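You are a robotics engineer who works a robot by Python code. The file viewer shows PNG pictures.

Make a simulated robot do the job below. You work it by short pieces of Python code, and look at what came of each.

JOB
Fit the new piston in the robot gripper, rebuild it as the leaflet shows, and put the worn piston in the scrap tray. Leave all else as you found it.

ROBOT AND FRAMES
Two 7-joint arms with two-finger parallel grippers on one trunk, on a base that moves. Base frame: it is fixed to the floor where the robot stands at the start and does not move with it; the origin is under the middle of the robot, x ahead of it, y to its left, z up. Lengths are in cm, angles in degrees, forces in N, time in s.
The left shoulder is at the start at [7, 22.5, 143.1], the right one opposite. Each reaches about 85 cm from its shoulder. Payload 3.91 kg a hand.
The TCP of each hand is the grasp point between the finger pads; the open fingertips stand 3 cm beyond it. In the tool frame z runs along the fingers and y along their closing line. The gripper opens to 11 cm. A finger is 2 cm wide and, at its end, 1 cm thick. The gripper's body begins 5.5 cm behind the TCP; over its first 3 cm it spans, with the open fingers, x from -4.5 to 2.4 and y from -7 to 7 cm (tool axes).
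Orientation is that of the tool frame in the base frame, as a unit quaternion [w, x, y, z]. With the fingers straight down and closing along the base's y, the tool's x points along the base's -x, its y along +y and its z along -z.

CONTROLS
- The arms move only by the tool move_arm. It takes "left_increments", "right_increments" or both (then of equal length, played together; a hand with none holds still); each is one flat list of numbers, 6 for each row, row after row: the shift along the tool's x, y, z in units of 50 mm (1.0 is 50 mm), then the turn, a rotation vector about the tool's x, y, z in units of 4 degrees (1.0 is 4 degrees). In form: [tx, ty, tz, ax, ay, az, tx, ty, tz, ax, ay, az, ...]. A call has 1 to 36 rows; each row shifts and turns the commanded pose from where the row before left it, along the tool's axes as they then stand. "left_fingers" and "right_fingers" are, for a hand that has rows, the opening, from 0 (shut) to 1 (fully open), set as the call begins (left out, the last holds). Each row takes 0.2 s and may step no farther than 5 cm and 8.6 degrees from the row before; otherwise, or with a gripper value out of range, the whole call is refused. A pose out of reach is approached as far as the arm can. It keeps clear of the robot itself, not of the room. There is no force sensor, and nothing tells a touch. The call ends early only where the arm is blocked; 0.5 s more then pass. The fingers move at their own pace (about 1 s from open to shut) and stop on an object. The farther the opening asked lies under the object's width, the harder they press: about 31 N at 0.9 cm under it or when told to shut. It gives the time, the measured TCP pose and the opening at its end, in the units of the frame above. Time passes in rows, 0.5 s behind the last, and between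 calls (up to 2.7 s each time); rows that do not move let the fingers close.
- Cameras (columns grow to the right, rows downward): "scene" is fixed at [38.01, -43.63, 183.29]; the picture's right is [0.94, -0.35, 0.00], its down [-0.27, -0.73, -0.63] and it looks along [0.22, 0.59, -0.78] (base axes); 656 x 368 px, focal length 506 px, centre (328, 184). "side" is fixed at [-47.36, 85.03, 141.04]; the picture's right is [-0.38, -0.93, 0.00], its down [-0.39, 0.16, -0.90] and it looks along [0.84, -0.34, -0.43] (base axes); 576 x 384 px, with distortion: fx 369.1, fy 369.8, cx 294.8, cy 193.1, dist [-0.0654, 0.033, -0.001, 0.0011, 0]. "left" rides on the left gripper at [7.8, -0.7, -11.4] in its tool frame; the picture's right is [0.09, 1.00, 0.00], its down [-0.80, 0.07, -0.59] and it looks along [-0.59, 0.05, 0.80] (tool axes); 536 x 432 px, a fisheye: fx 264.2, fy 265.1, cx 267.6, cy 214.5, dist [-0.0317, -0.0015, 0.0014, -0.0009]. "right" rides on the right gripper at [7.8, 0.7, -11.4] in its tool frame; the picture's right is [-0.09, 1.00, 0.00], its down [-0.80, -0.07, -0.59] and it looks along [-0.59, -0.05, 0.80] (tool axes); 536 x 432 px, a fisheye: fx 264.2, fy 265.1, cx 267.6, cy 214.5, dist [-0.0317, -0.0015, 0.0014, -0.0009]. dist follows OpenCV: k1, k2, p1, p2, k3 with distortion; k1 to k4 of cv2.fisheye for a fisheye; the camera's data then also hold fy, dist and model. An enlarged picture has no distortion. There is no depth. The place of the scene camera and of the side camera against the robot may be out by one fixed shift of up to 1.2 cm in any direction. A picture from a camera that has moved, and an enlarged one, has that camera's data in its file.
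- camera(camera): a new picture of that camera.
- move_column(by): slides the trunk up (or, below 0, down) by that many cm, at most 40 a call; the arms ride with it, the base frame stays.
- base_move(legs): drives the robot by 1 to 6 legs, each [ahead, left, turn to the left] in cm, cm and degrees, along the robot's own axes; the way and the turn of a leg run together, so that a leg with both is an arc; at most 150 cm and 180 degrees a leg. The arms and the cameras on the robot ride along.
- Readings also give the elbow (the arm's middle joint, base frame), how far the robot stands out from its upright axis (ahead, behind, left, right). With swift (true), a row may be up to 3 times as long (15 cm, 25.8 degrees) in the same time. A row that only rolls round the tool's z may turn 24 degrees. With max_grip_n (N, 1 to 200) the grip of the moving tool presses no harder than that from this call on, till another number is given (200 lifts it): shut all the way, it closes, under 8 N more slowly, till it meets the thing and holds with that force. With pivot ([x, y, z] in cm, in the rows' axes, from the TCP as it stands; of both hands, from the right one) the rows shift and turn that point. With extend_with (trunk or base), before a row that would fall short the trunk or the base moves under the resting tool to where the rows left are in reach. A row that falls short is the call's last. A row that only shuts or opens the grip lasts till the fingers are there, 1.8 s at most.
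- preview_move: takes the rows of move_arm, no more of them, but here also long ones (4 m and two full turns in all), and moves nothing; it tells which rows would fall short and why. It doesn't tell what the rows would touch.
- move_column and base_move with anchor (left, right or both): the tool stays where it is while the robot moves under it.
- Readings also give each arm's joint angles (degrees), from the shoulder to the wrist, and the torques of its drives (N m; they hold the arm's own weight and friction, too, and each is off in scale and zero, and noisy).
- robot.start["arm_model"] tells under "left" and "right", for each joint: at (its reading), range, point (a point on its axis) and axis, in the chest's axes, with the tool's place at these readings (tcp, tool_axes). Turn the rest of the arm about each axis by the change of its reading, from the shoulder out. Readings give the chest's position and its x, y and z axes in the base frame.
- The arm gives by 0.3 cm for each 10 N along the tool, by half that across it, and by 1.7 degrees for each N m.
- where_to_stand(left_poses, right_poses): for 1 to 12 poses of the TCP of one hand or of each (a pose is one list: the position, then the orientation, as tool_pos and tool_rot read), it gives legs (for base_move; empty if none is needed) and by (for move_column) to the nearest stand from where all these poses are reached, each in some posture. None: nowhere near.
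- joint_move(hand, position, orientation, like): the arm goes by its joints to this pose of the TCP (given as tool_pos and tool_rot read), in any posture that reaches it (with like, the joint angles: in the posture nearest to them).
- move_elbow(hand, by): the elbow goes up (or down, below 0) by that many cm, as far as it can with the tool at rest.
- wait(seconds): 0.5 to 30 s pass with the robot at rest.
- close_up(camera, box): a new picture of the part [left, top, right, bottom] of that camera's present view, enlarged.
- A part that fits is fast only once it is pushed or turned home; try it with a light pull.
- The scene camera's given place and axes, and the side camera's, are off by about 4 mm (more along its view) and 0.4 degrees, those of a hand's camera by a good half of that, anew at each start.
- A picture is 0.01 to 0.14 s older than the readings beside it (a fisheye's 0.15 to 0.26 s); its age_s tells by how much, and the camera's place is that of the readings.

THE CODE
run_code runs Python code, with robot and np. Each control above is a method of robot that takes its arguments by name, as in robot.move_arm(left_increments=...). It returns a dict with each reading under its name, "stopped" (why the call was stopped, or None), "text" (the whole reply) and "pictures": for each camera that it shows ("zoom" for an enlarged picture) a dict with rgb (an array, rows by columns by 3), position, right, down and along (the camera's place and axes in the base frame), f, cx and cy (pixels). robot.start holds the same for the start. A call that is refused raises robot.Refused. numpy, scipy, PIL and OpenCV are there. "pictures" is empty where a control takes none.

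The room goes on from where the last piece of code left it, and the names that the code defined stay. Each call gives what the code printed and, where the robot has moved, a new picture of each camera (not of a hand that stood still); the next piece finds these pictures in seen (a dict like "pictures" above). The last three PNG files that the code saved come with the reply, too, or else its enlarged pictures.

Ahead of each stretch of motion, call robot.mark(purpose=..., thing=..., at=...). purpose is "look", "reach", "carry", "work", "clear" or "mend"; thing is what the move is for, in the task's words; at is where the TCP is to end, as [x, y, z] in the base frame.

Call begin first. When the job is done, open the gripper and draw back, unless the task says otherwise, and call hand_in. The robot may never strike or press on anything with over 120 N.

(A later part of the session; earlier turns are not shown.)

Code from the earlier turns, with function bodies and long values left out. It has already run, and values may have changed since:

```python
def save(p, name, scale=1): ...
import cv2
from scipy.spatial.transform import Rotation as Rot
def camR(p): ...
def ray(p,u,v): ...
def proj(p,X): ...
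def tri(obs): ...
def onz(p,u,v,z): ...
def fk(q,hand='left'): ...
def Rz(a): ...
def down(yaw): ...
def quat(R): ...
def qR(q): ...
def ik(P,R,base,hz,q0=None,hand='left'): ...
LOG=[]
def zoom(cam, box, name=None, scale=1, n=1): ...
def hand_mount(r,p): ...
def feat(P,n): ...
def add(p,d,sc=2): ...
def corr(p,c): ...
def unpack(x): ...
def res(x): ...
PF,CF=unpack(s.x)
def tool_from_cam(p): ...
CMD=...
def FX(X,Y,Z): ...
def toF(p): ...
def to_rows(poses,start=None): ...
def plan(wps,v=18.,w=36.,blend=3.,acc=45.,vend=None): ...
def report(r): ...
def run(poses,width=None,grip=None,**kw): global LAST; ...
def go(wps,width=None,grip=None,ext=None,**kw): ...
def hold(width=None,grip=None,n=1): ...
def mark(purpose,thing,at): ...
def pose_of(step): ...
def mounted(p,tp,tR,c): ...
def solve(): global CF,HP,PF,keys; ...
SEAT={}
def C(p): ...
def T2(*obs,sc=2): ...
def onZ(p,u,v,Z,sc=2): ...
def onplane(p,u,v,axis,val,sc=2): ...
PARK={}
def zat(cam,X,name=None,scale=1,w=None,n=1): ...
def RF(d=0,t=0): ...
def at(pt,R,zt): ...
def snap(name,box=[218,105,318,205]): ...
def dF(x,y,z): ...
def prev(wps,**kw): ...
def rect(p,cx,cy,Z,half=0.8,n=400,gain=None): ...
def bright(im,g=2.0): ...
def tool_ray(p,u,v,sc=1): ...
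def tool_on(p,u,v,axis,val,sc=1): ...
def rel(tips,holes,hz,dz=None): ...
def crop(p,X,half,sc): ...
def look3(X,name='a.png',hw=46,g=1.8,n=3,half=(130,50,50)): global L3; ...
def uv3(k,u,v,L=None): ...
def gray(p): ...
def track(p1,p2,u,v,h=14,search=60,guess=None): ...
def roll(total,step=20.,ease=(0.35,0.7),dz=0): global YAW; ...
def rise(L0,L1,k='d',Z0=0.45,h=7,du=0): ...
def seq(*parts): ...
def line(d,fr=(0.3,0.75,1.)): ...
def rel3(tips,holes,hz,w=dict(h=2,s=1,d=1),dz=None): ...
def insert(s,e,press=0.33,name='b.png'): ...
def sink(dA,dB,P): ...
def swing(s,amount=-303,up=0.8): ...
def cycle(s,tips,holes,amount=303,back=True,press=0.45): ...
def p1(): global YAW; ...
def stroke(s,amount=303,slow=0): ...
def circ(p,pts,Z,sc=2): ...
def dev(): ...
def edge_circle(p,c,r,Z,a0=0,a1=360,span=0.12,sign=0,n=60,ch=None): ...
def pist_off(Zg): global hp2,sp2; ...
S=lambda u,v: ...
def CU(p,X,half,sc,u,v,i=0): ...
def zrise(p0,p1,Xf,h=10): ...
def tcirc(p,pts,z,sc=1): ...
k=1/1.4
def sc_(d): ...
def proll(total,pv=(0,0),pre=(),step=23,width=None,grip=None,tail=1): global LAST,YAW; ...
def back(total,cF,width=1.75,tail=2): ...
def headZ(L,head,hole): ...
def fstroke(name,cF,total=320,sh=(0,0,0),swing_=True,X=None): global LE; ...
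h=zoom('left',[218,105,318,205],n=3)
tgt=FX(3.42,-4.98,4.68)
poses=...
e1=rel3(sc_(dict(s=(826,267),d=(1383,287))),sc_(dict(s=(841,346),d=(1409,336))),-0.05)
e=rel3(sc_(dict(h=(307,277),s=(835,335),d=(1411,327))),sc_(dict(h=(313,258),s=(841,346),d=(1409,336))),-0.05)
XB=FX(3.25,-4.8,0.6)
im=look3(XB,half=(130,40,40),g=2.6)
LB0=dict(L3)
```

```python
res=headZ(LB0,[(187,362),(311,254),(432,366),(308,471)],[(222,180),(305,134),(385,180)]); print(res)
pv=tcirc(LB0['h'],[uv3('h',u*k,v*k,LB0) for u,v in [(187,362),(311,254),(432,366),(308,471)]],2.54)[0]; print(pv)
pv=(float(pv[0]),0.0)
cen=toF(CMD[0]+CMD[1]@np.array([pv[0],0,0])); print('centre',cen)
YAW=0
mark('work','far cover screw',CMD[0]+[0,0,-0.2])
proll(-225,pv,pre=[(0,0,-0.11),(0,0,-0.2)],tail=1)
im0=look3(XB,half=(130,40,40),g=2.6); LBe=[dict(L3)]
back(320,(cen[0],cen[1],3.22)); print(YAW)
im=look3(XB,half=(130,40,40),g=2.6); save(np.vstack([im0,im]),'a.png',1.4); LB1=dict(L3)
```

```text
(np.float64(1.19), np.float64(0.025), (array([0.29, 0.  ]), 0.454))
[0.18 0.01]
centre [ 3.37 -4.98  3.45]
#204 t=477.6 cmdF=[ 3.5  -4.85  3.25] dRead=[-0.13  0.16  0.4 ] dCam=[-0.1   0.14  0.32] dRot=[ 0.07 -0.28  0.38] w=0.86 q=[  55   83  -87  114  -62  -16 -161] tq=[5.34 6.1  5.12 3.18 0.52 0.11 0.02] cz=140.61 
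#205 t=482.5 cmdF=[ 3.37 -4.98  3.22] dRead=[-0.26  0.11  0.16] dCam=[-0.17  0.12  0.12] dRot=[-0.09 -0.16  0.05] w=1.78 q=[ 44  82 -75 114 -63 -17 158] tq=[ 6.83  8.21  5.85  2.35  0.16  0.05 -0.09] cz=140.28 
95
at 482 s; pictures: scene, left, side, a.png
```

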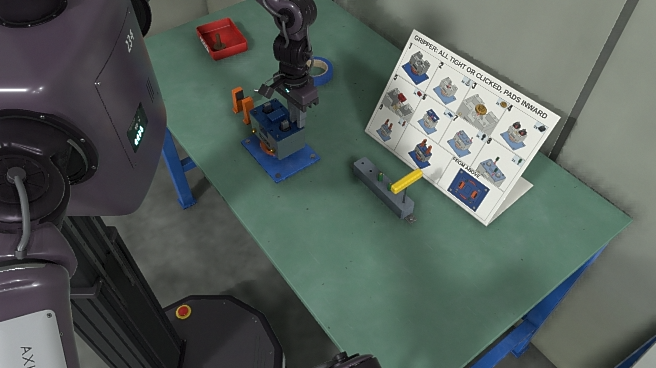

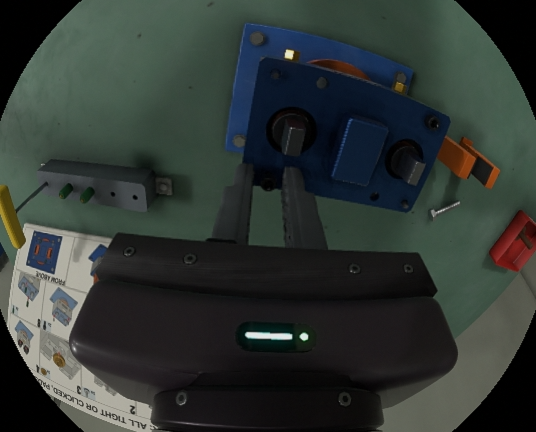

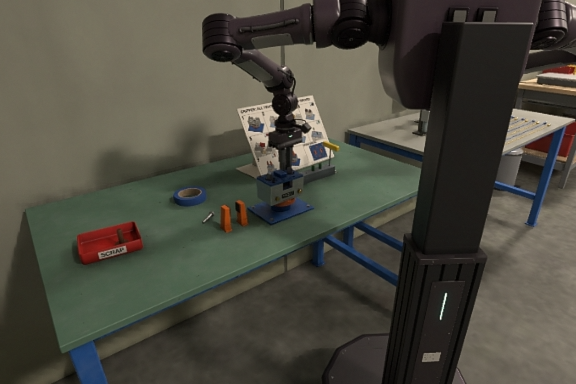

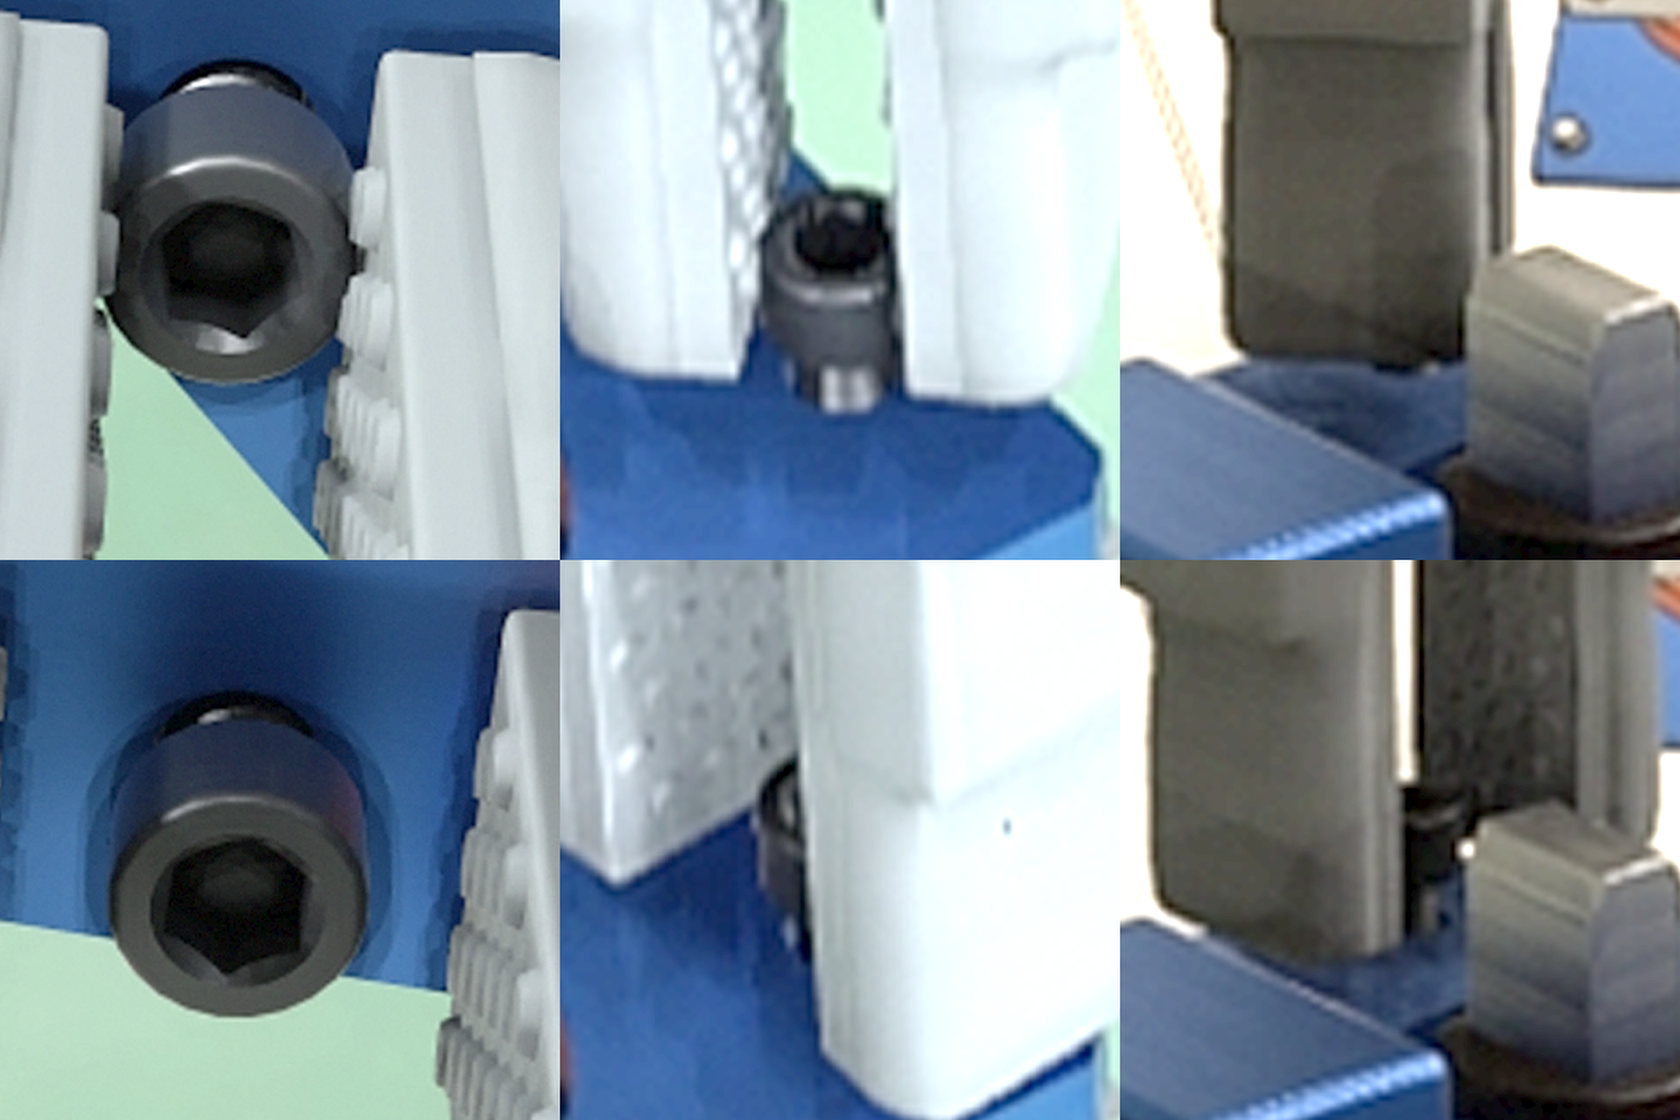

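```python
res=headZ(LB1,[(109,345),(238,233),(368,348),(237,457)],[(160,175),(237,130),(314,175)]); print(res)
c=res[2][0]; sh=Rz(PF['yaw']).T@CMD[1]@np.array([c[0],c[1]-0.02,0]); print(sh); assert np.abs(sh).max()<0.25
cB=toF(CMD[0])+sh*0.9; cB[2]=3.2; print(cB)
LB2=fstroke('far cover screw',tuple(cB),sh=tuple(cB-toF(CMD[0])),X=XB); LBe.append(LE)
```

```text
(np.float64(1.04), np.float64(0.007), (array([-0.02,  0.04]), 0.481))
[0.01 0.03 0.  ]
[ 3.38 -4.96  3.2 ]
#206 t=487.2 cmdF=[ 3.38 -4.96  3.2 ] dRead=[-0.26  0.12  0.14] dCam=[-0.06  0.13  0.19] dRot=[ 0.24 -0.19 -0.01] w=0.84 q=[  52   82  -84  114  -62  -17 -162] tq=[ 7.2   6.82  6.09  2.95  0.24  0.2  -0.02] cz=140.7 
#207 t=492.0 cmdF=[ 3.38 -4.96  3.2 ] dRead=[-0.28  0.11  0.15] dCam=[-0.12 -0.02  0.18] dRot=[-0.24  0.08  0.07] w=1.75 q=[ 44  82 -76 113 -63 -17 158] tq=[ 5.91  7.94  5.92  2.37 -0.08  0.   -0.07] cz=140.73
at 492 s; pictures: scene, side, a.png
```

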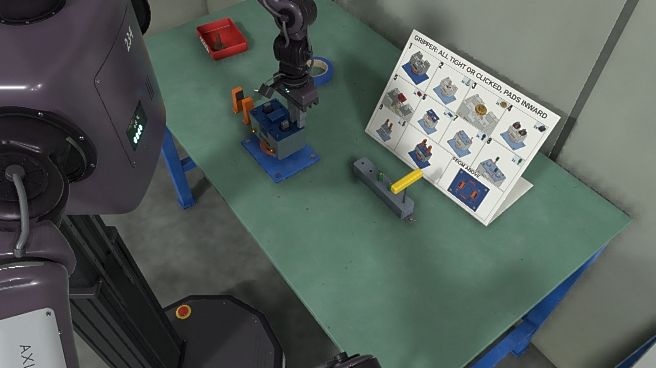

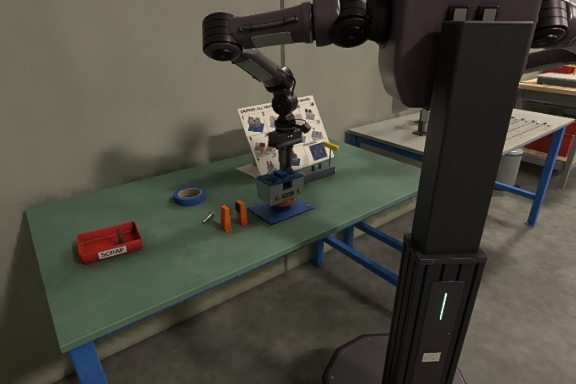

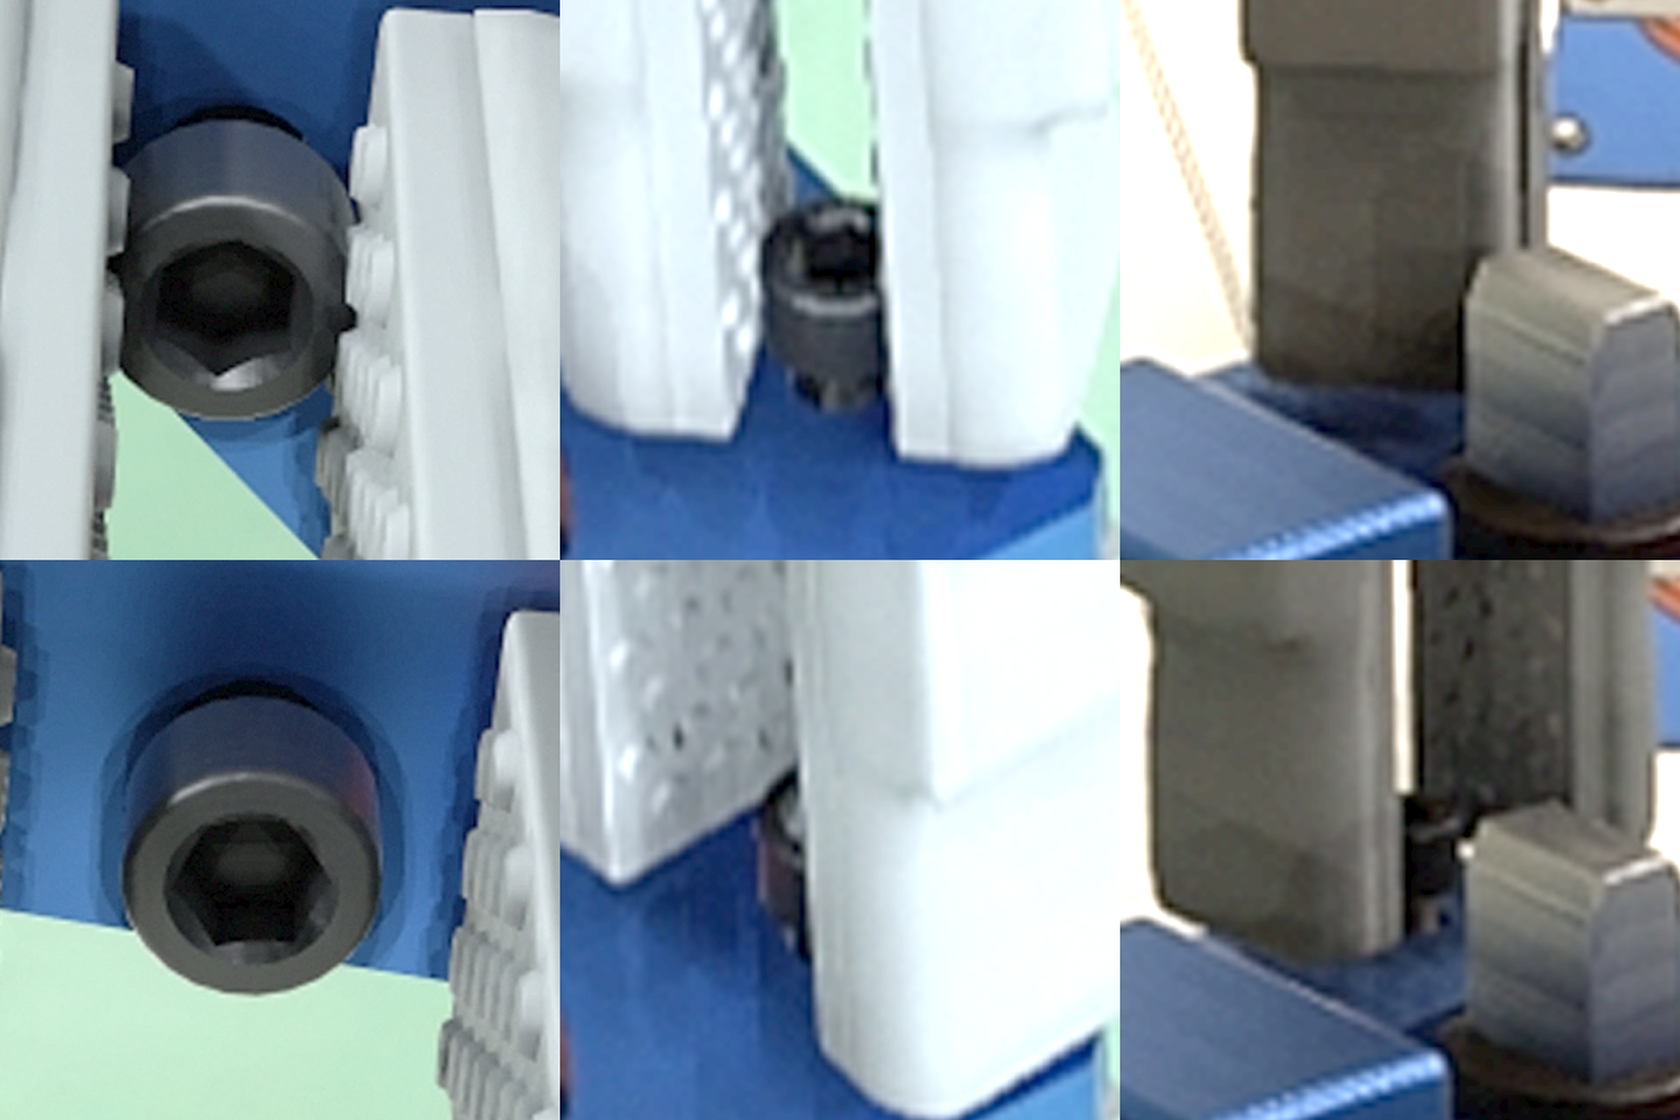

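```python
print(headZ(LB2,[(124,322),(253,211),(382,326),(251,435)],[(195,143),(253,121),(307,145)]))
for i in range(3):
    LB3=fstroke('far cover screw',(cB[0],cB[1],3.17-0.02*i),X=XB); LBe.append(LE)
print(YAW)
ims=[bright(crop(L['s'],FX(3.25,-4.8,0.5),25,8),2.0) for L in LBe[1:]+[SEAT['B0']]]
save(np.hstack(ims[:4]),'b.png'); save(np.hstack(ims[3:]),'c.png')
```

```text
(np.float64(0.93), np.float64(0.012), (array([-0.  ,  0.08]), 0.483))
#208 t=496.8 cmdF=[ 3.38 -4.96  3.2 ] dRead=[-0.18  0.05  0.13] dCam=[-0.09  0.06  0.09] dRot=[-0.11 -0.19  0.12] w=0.86 q=[  51   82  -83  114  -62  -17 -162] tq=[ 8.16  8.49  7.76  2.43  0.05 -0.24  0.03] cz=140.54 
#209 t=501.4 cmdF=[ 3.38 -4.96  3.17] dRead=[-0.26  0.07  0.29] dCam=[-0.06  0.03  0.17] dRot=[0.1  0.07 0.48] w=1.75 q=[ 44  82 -75 113 -64 -17 159] tq=[ 6.57  7.73  5.82  2.13  0.04 -0.11 -0.09] cz=140.55 
#210 t=506.2 cmdF=[ 3.38 -4.96  3.17] dRead=[-0.1   0.01  0.21] dCam=[-0.08  0.18  0.07] dRot=[-0.03  0.14  0.05] w=0.86 q=[  56   82  -88  114  -62  -16 -161] tq=[ 7.04  5.16  6.88  3.1   0.45  0.14 -0.04] cz=140.39 
#211 t=510.9 cmdF=[ 3.38 -4.96  3.15] dRead=[-0.11  0.04  0.23] dCam=[-0.09  0.03  0.16] dRot=[ 0.03 -0.05  0.01] w=1.76 q=[ 43  82 -74 114 -64 -17 158] tq=[ 5.43  8.11  5.39  1.87  0.08  0.   -0.13] cz=140.45 
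#212 t=515.9 cmdF=[ 3.38 -4.96  3.15] dRead=[-0.22  0.22  0.01] dCam=[-0.17  0.02  0.07] dRot=[0.19 0.08 0.  ] w=0.84 q=[  54   82  -86  113  -62  -17 -161] tq=[ 7.6   7.03  7.28  3.79  0.5   0.23 -0.07] cz=140.55 
#213 t=520.4 cmdF=[ 3.38 -4.96  3.13] dRead=[-0.28  0.07  0.15] dCam=[-0.22  0.08  0.11] dRot=[-0.05  0.25  0.23] w=1.77 q=[ 45  82 -76 113 -63 -17 158] tq=[ 6.28  8.08  5.87  2.09  0.09 -0.05 -0.01] cz=140.66 
95
at 520 s; pictures: scene, side, a.png, b.png, c.png
```

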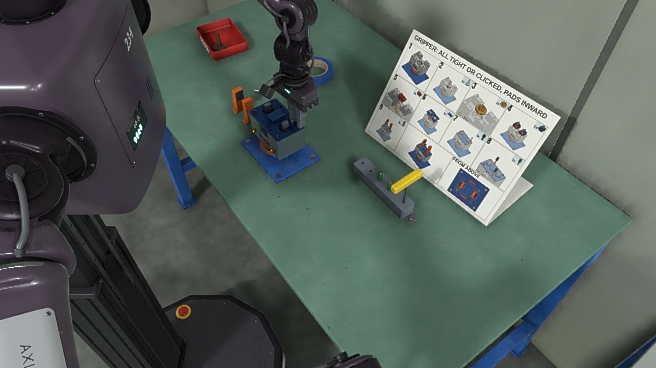

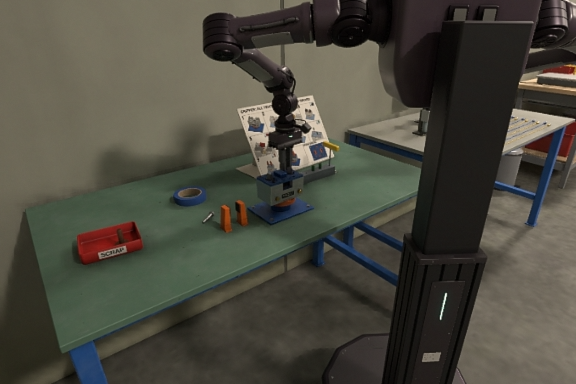

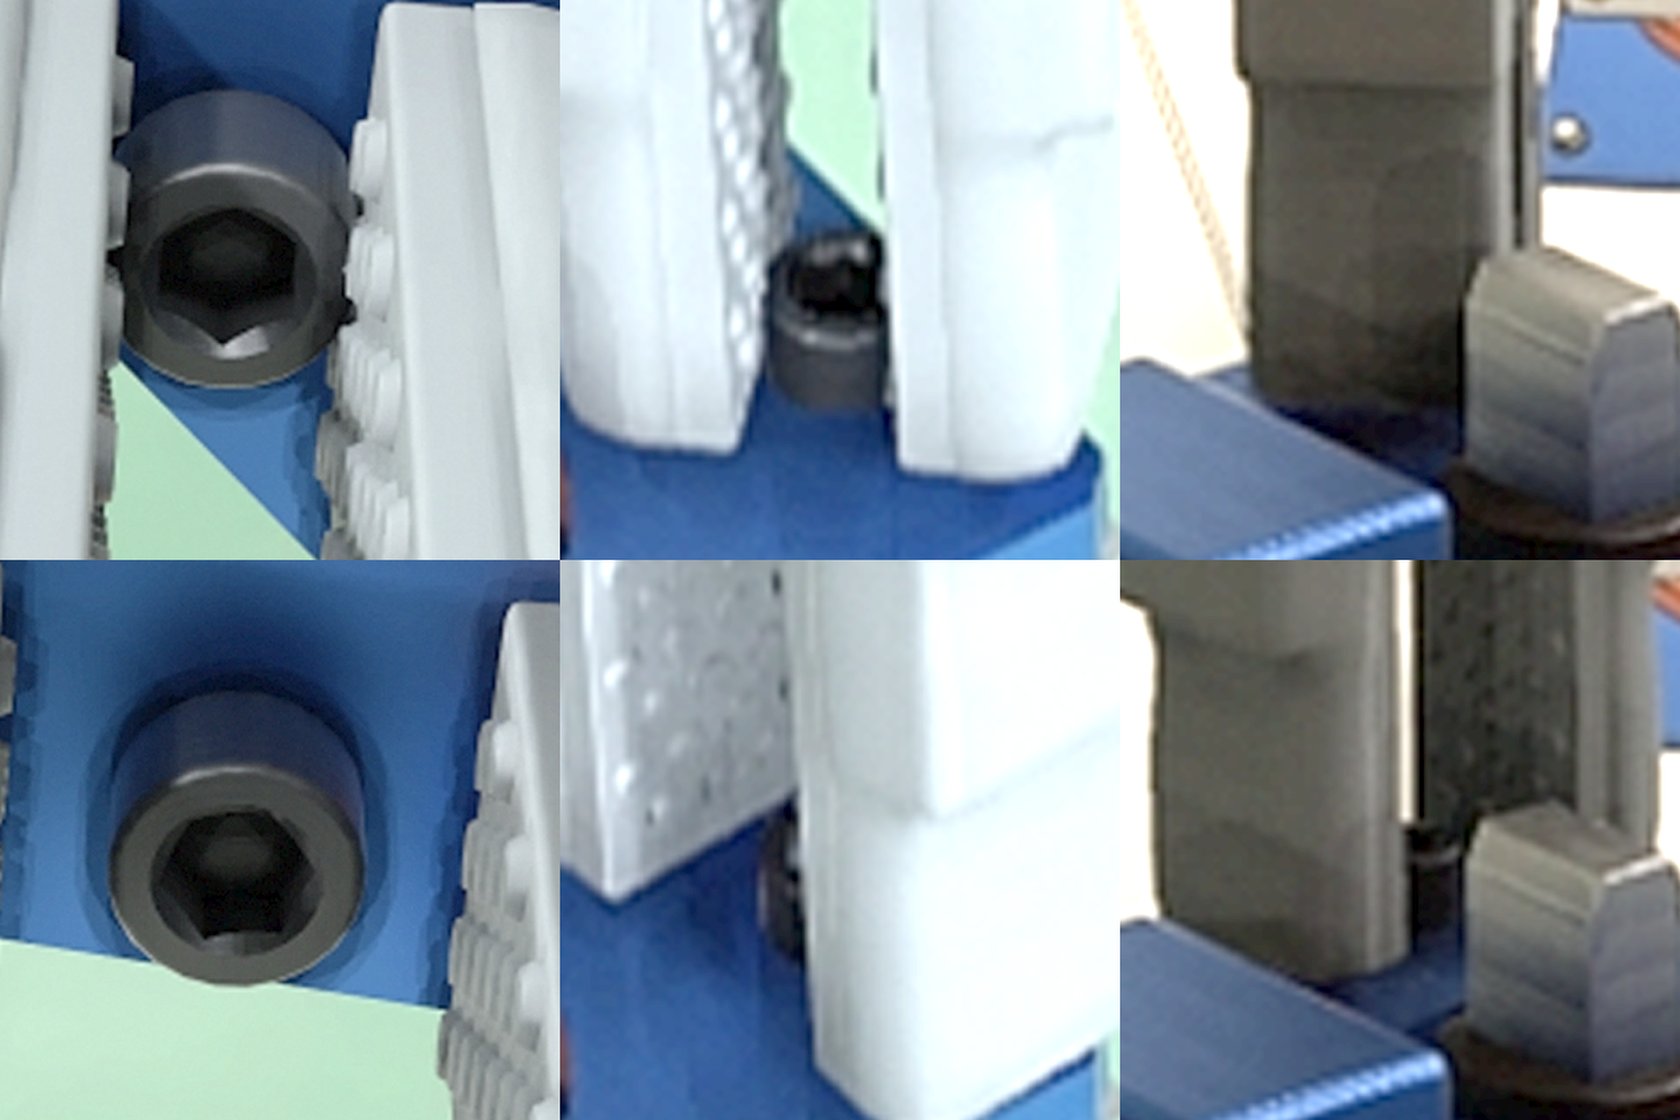

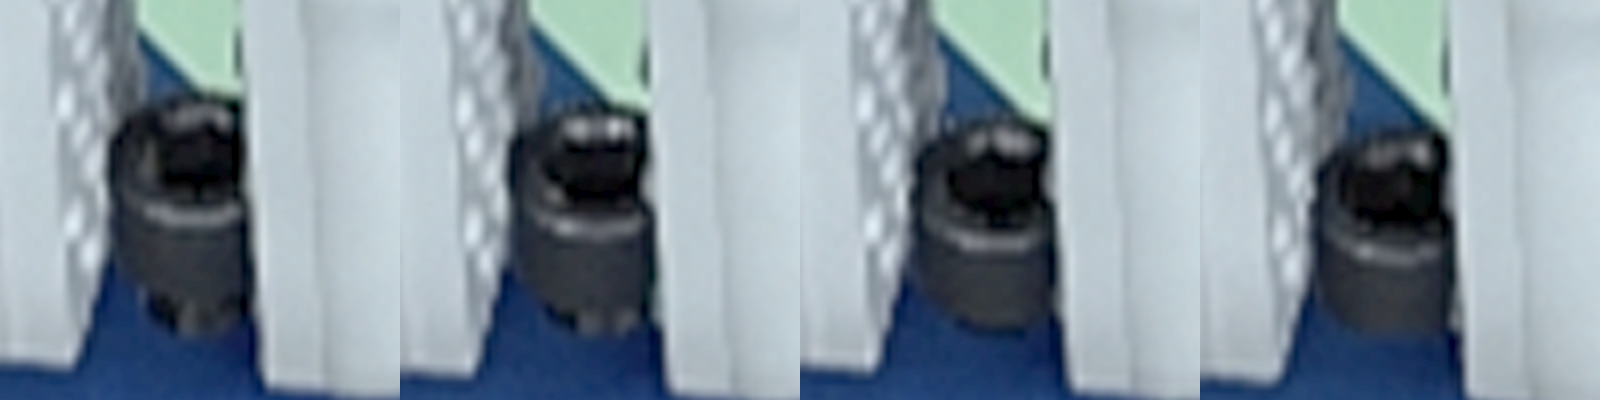

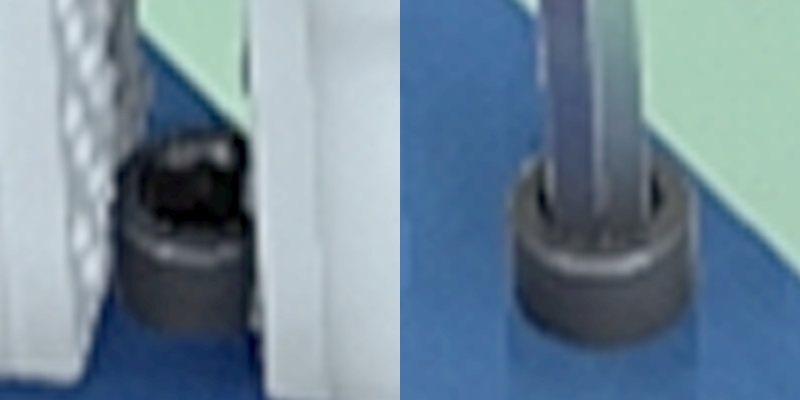

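```python
LB4=fstroke('far cover screw',None,total=300,X=XB,swing_=False); LBe.append(LE)
mark('clear','far cover screw',CMD[0]+[0,0,3.5])
hold(1.9,n=2)
hB=zat('left',XB,w=46,n=4); save(rect(hB,3.3,-4.85,0.55,gain=2.8),'b.png',2)
s=zat('scene',XB,n=4)
ims=[bright(crop(q,FX(3.25,-4.8,0.5),25,8),2.0) for q in (LBe[-2]['s'],s,SEAT['B0']['s'])]
save(np.hstack(ims),'c.png'); print(YAW)
print(toF(PARK['key2'][0]), np.degrees(Rot.from_matrix(PARK['key2'][1]@RF().T).as_rotvec()), type(PARK['key_h']))
for i in range(19,33): L=LOG[i]; print(i+1,L['r']['t'],toF(L['cmd'][0]),L['r']['left_grip_width'],np.round(L['r']['left_joint angles']),L['r']['left_joint torques'][6])
```

```text
#214 t=525.3 cmdF=[ 3.38 -4.96  3.13] dRead=[-0.26  0.07  0.11] dCam=[-0.04  0.03  0.16] dRot=[ 0.15 -0.04  0.28] w=0.88 q=[  50   82  -82  113  -62  -17 -141] tq=[ 9.58  7.32  8.28  3.16  0.32 -0.14  0.08] cz=140.7 
#215 t=527.1 cmdF=[ 3.38 -4.96  3.13] dRead=[-0.17  0.2   0.23] dCam=[-0.08  0.04  0.14] dRot=[-0.02 -0.37  0.26] w=1.87 q=[  50   82  -82  114  -62  -17 -141] tq=[ 6.34  7.01  6.52  2.25  0.03 -0.07 -0.06] cz=140.7 
-205
[ 12.97 -34.46  -1.3 ] [0. 0. 0.] <class 'dict'>
20 46.3 [-3.3  -2.3   3.52] 1.16 [ 56. 114. -85. 138. -49.  -3.  58.] -0.01
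21 47.3 [-3.3  -2.3   4.22] 1.16 [ 56. 114. -84. 139. -50.  -2.  58.] 0.06
22 51.3 [ 12.99 -25.25  -2.63] 1.16 [ 60.  54. -72.  86. -67. -10.  61.] -0.06
23 52.8 [ 13.01 -25.11  -5.33] 1.16 [ 57.  53. -73.  84. -64. -10.  59.] -0.02
24 56.7 [ 12.98 -34.6   -1.3 ] 10.54 [ 80.  26. -96.  60. -77.  -3.  72.] -0.04
25 58.0 [ 12.98 -34.53  -1.3 ] 8.41 [ 80.  26. -96.  60. -77.  -3.  72.] 0.06
26 60.0 [ 12.98 -34.53   8.7 ] 8.4 [ 80.  26. -96.  60. -77.  -3.  72.] 0.02
27 66.0 [ 3.25 -4.8  12.51] 8.4 [ 106.   88. -124.  123.  -75.   -9. -140.] 0.0
28 67.7 [ 3.33 -4.81 11.18] 8.4 [ 105.   87. -125.  122.  -72.  -10. -140.] 0.05
29 70.2 [ 3.33 -4.81 11.18] 8.4 [ 100.   87. -120.  122.  -73.  -10.  -80.] 0.0
30 73.3 [ 3.33 -4.81 11.18] 8.4 [  90.   88. -110.  122.  -73.  -10.  159.] 0.03
31 77.5 [ 3.33 -4.81 11.98] 8.4 [  76.   88.  -94.  122.  -75.  -10. -143.] -0.05
32 78.6 [ 3.37 -4.76 11.27] 8.4 [  75.   88.  -95.  122.  -74.  -11. -144.] -0.11
33 82.2 [ 3.37 -4.76 11.27] 8.4 [ 60.  88. -79. 122. -74. -11. 159.] -0.01
at 527 s; pictures: scene, left, side, a.png, b.png, c.png
```

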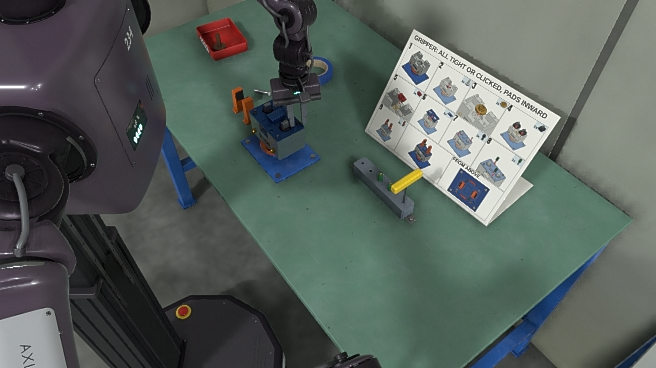

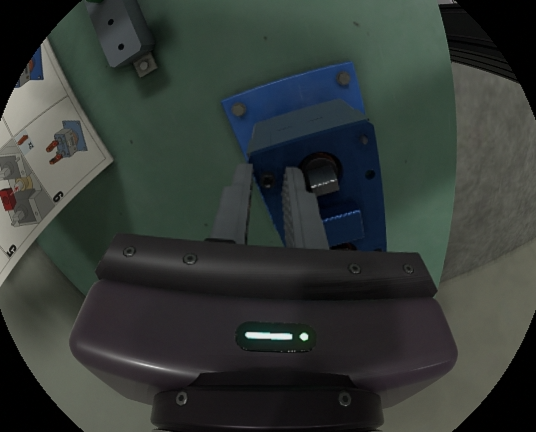

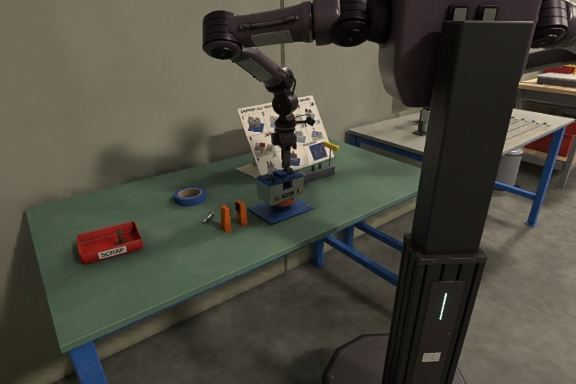

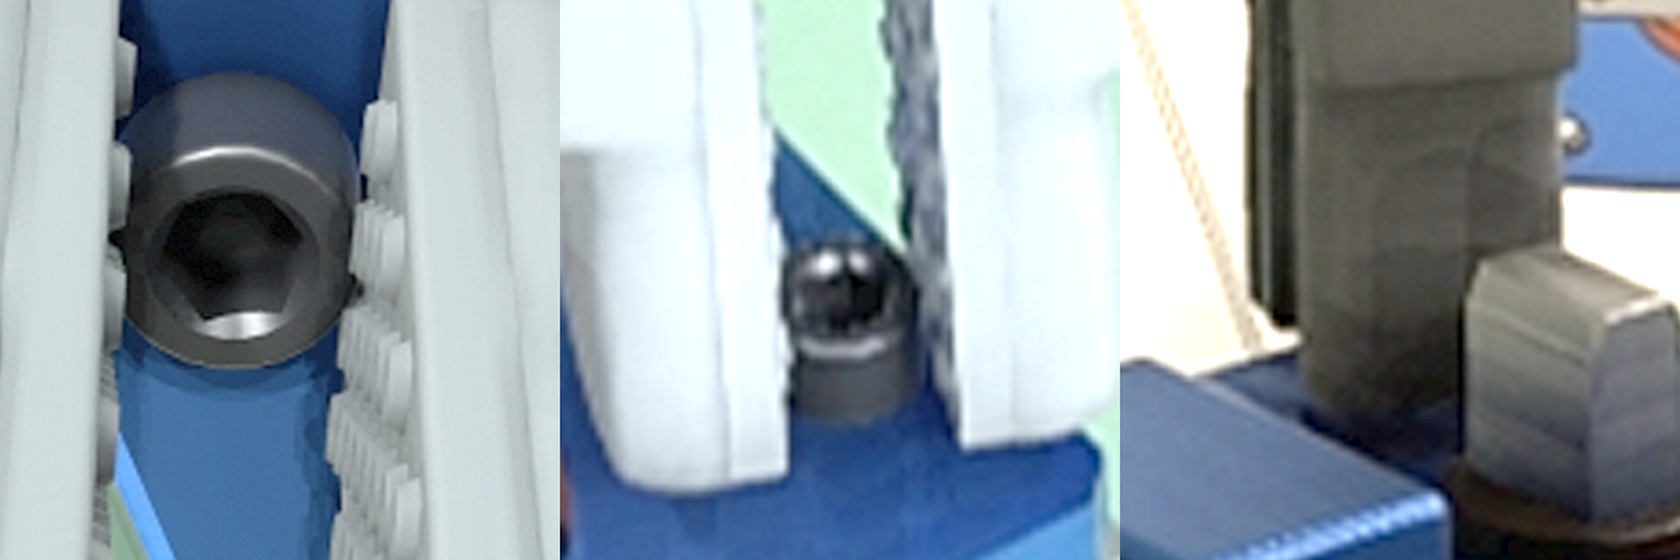

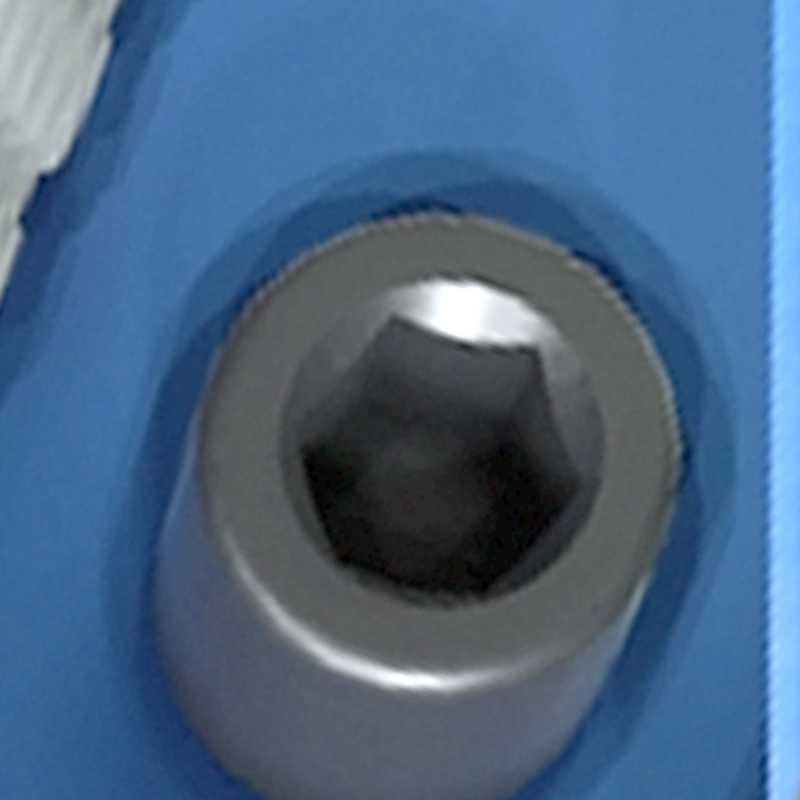

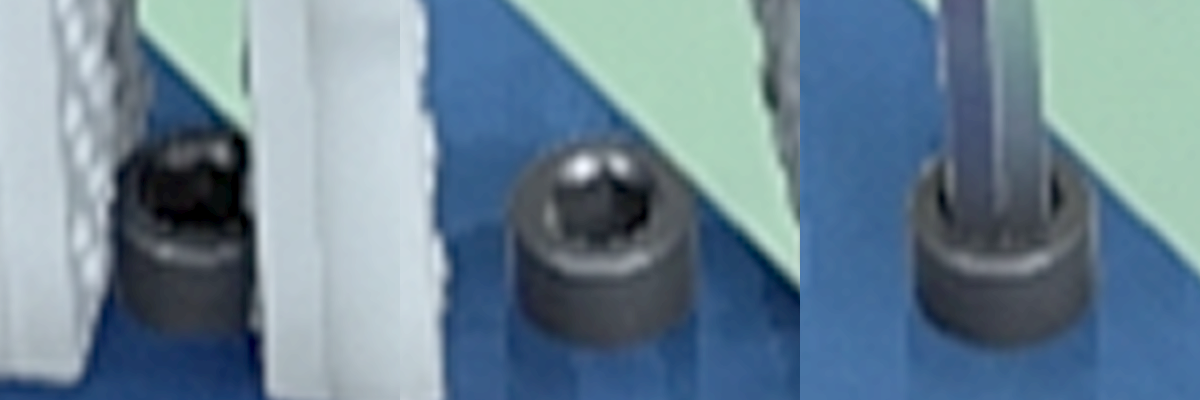

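```python
mark('clear','far cover screw',CMD[0]+[0,0,3.6])
go([(CMD[0]+dF(0.3,-0.3,3.7),RF(-195))],v=14); YAW=-195
sk=zat('scene',FX(13,-34.6,-4),n=3); dk=zat('side',FX(13,-34.6,-4),n=3)
im=bright(sk['rgb'],1.3).copy()
for X in [(12.96-4.2,-34.6,-2.8),(12.96+4.2,-34.6,-2.8)]:
    u,v=proj(C(sk),FX(*X))[0]; cv2.circle(im,(int(u),int(v)),3,(255,0,0),-1)
save(im,'a.png',2); save(np.hstack([PARK['key_h']['rgb']]),'b.png',1.5); print(PARK['key_h']['f'],PARK['key_h']['cx'],PARK['key_h']['cy'])
```

```text
#216 t=528.3 cmdF=[ 3.68 -5.26  6.83] dRead=[-0.13  0.11  0.07] dCam=[-0.11 -0.01  0.07] dRot=[ 0.07 -0.3   0.07] w=1.87 q=[  53   84  -79  117  -68  -15 -129] tq=[ 6.45  6.86  6.66  2.54 -0.07  0.06  0.02] cz=140.7 
485.3 266.7 351.0
at 528 s; pictures: scene, left, side, a.png, b.png
```

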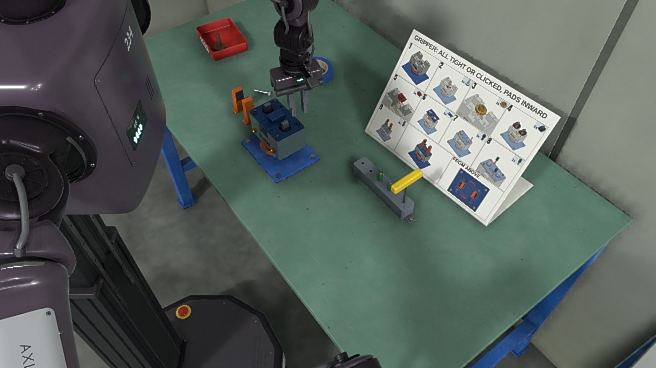

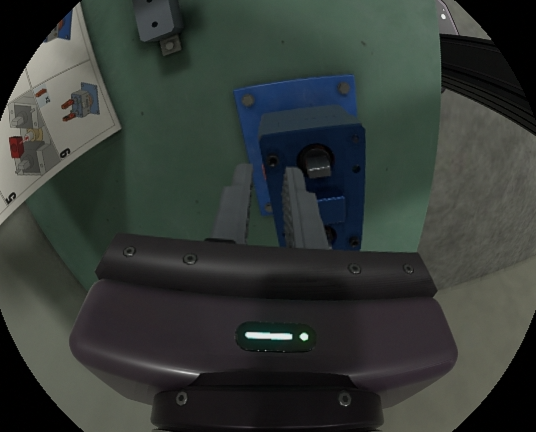

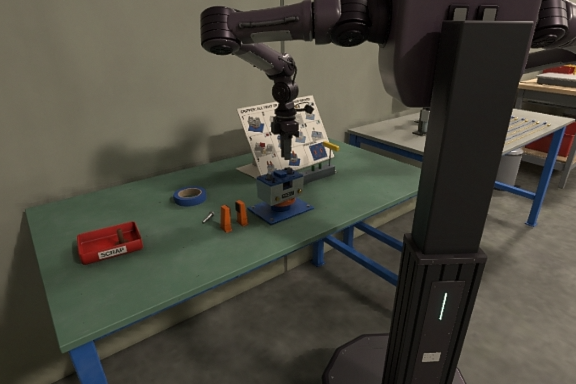

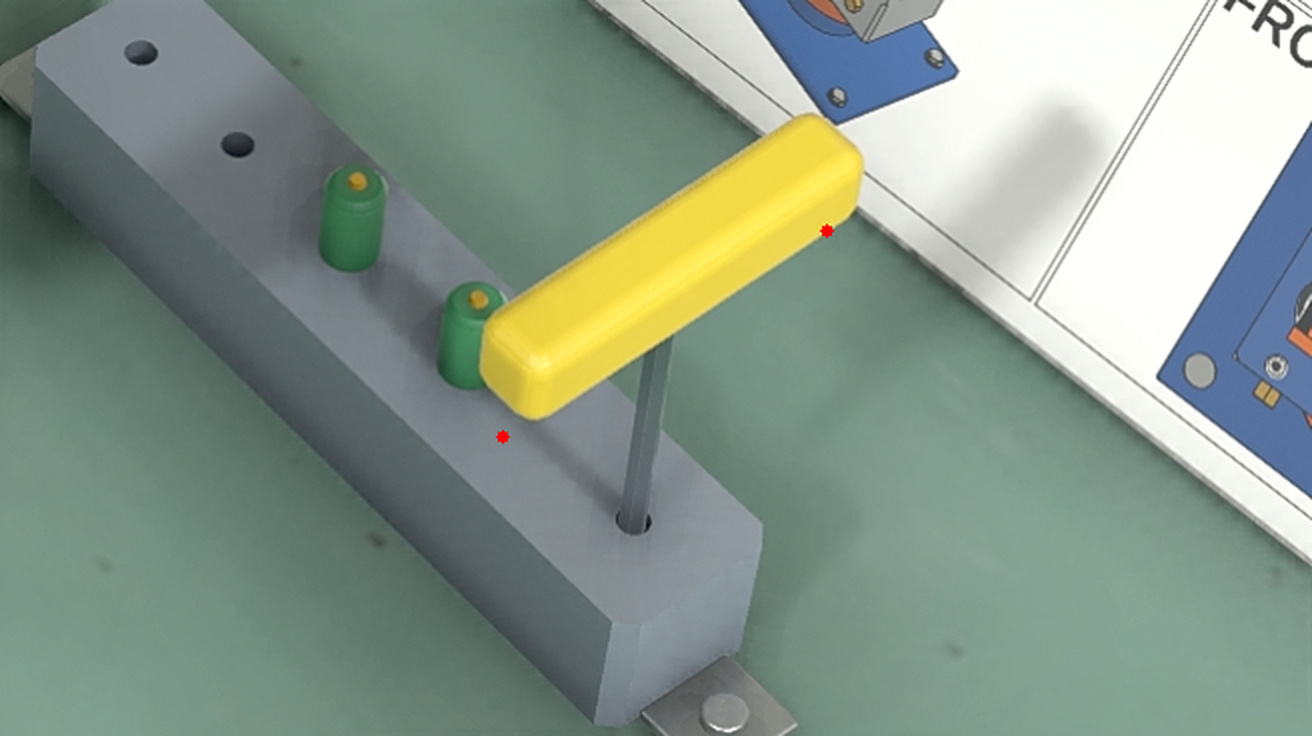

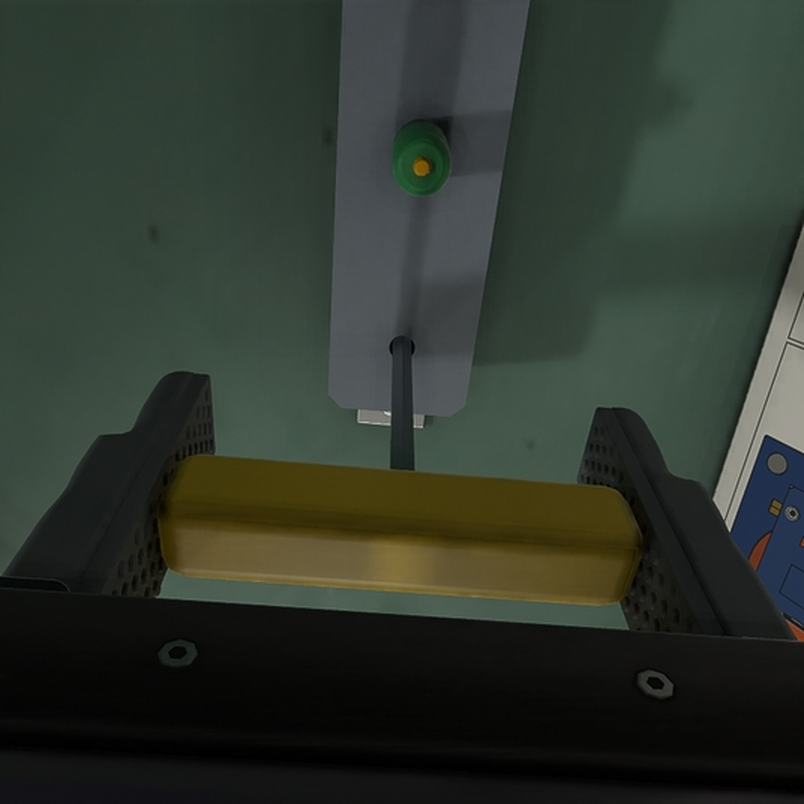

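```python
p=FX(13.05,-34.55,-1.3); R=RF()
mark('reach','hex key',p)
poses=plan([(FX(8.5,-20,7),RF(-100)),(p+[0,0,7.0],RF(-8)),(p+[0,0,3.5],R,12),(p,R,9)],blend=[4,2,0.5],v=22,w=41)
print(len(poses),np.abs(np.array(to_rows(poses)).reshape(-1,6)[:,3:]).max()*4)
print(np.round([toF(a[0]) for a in poses],1)[-10:])
run(poses+[poses[-1]]*2,width=10.5); YAW=0
h=zoom('left',[158,70,378,290],n=2); print(h['f'],h['cx'],h['cy'])
save(np.hstack([bright(h['rgb'],1.6),bright(PARK['key_h']['rgb'],1.6)]),'a.png',1.5)
```

```text
29 8.128944671094123
[[ 11.3 -29.1   6.2]
 [ 11.7 -30.4   6.1]
 [ 12.1 -31.7   6. ]
 [ 12.5 -33.    5.8]
 [ 12.9 -34.    5.7]
 [ 13.  -34.5   4.8]
 [ 13.  -34.6   2.6]
 [ 13.  -34.6   0.8]
 [ 13.  -34.6  -0.8]
 [ 13.  -34.6  -1.3]]
#217 t=535.2 cmdF=[ 13.05 -34.55  -1.3 ] dRead=[-0.17  0.02  0.16] dCam=[-0.12 -0.02  0.19] dRot=[0.21 0.01 0.  ] w=10.56 q=[ 67  19 -90  44 -70 -10  60] tq=[17.86  1.69  4.98  1.56  0.07 -0.05 -0.07] cz=140.76 
527.8 266.6 360.3
at 535 s; pictures: scene, left, side, a.png
```

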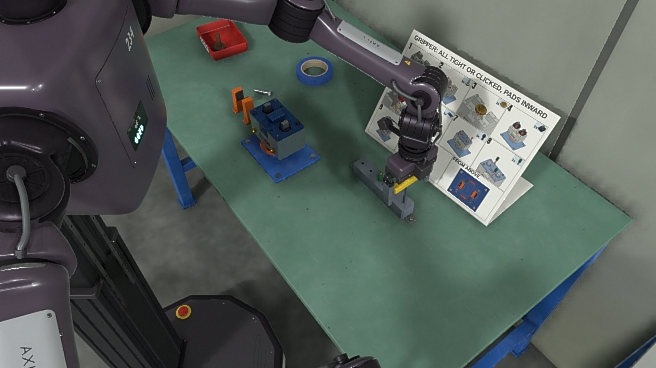

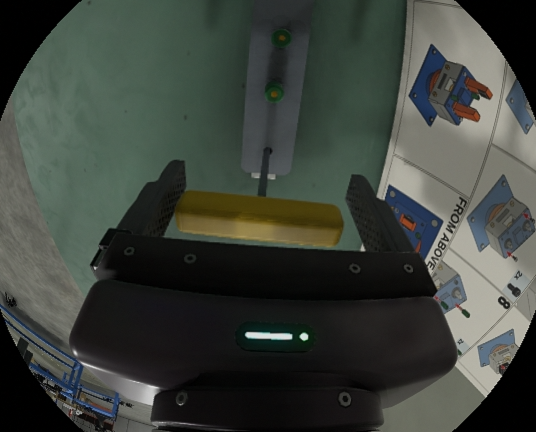

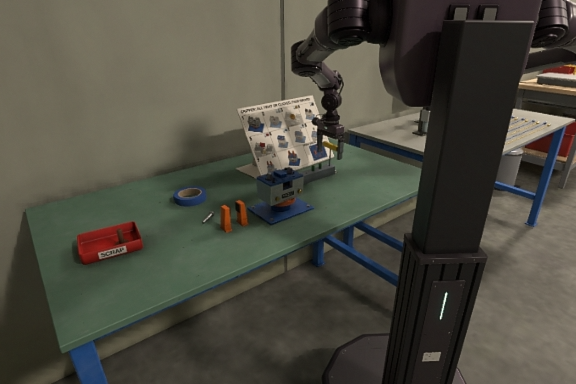

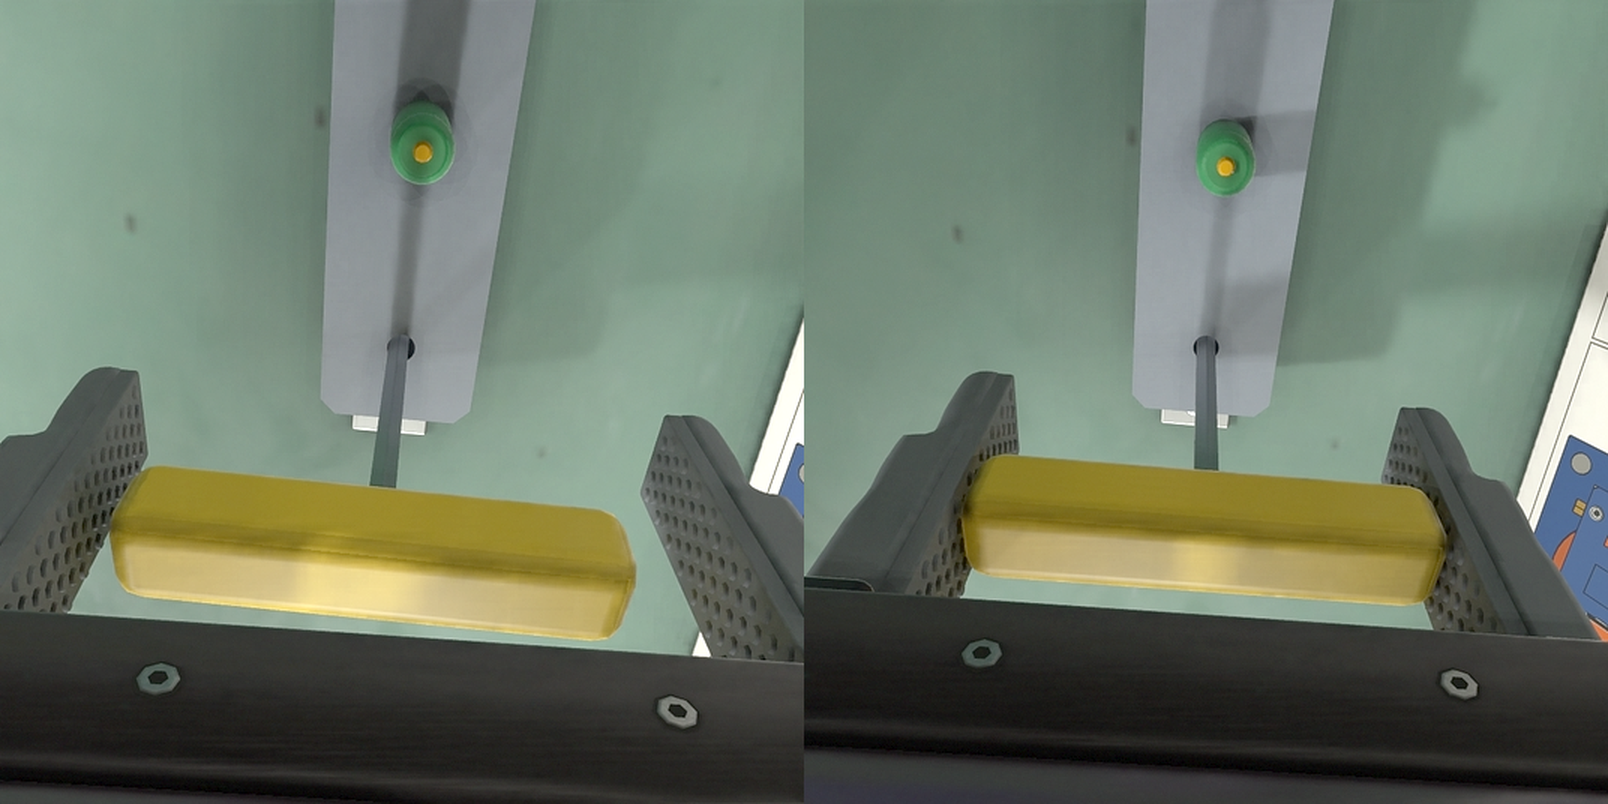

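```python
kh=PARK['key_h']
print('now: hole',tool_on(h,401,349,2,7.7,1.5),'shaft top',tool_on(h,384,487,2,0.9,1.5),'far top edge',tool_on(h,365,619,2,-0.75,1.5))
print('ref: hole',tool_on(kh,1206-804,348,2,7.7,1.5),'shaft top',tool_on(kh,1207-804,469,2,0.9,1.5),'far top edge',tool_on(kh,1203-804,592,2,-0.75,1.5))
```

```text
now: hole [-0.09 -0.02  7.7 ] shaft top [-0.01 -0.32  0.9 ] far top edge [-1.88 -0.5  -0.75]
ref: hole [-0.02  0.    7.7 ] shaft top [0.23 0.02 0.9 ] far top edge [-1.64  0.11 -0.75]
at 535 s; pictures: none, as the robot has not moved
```

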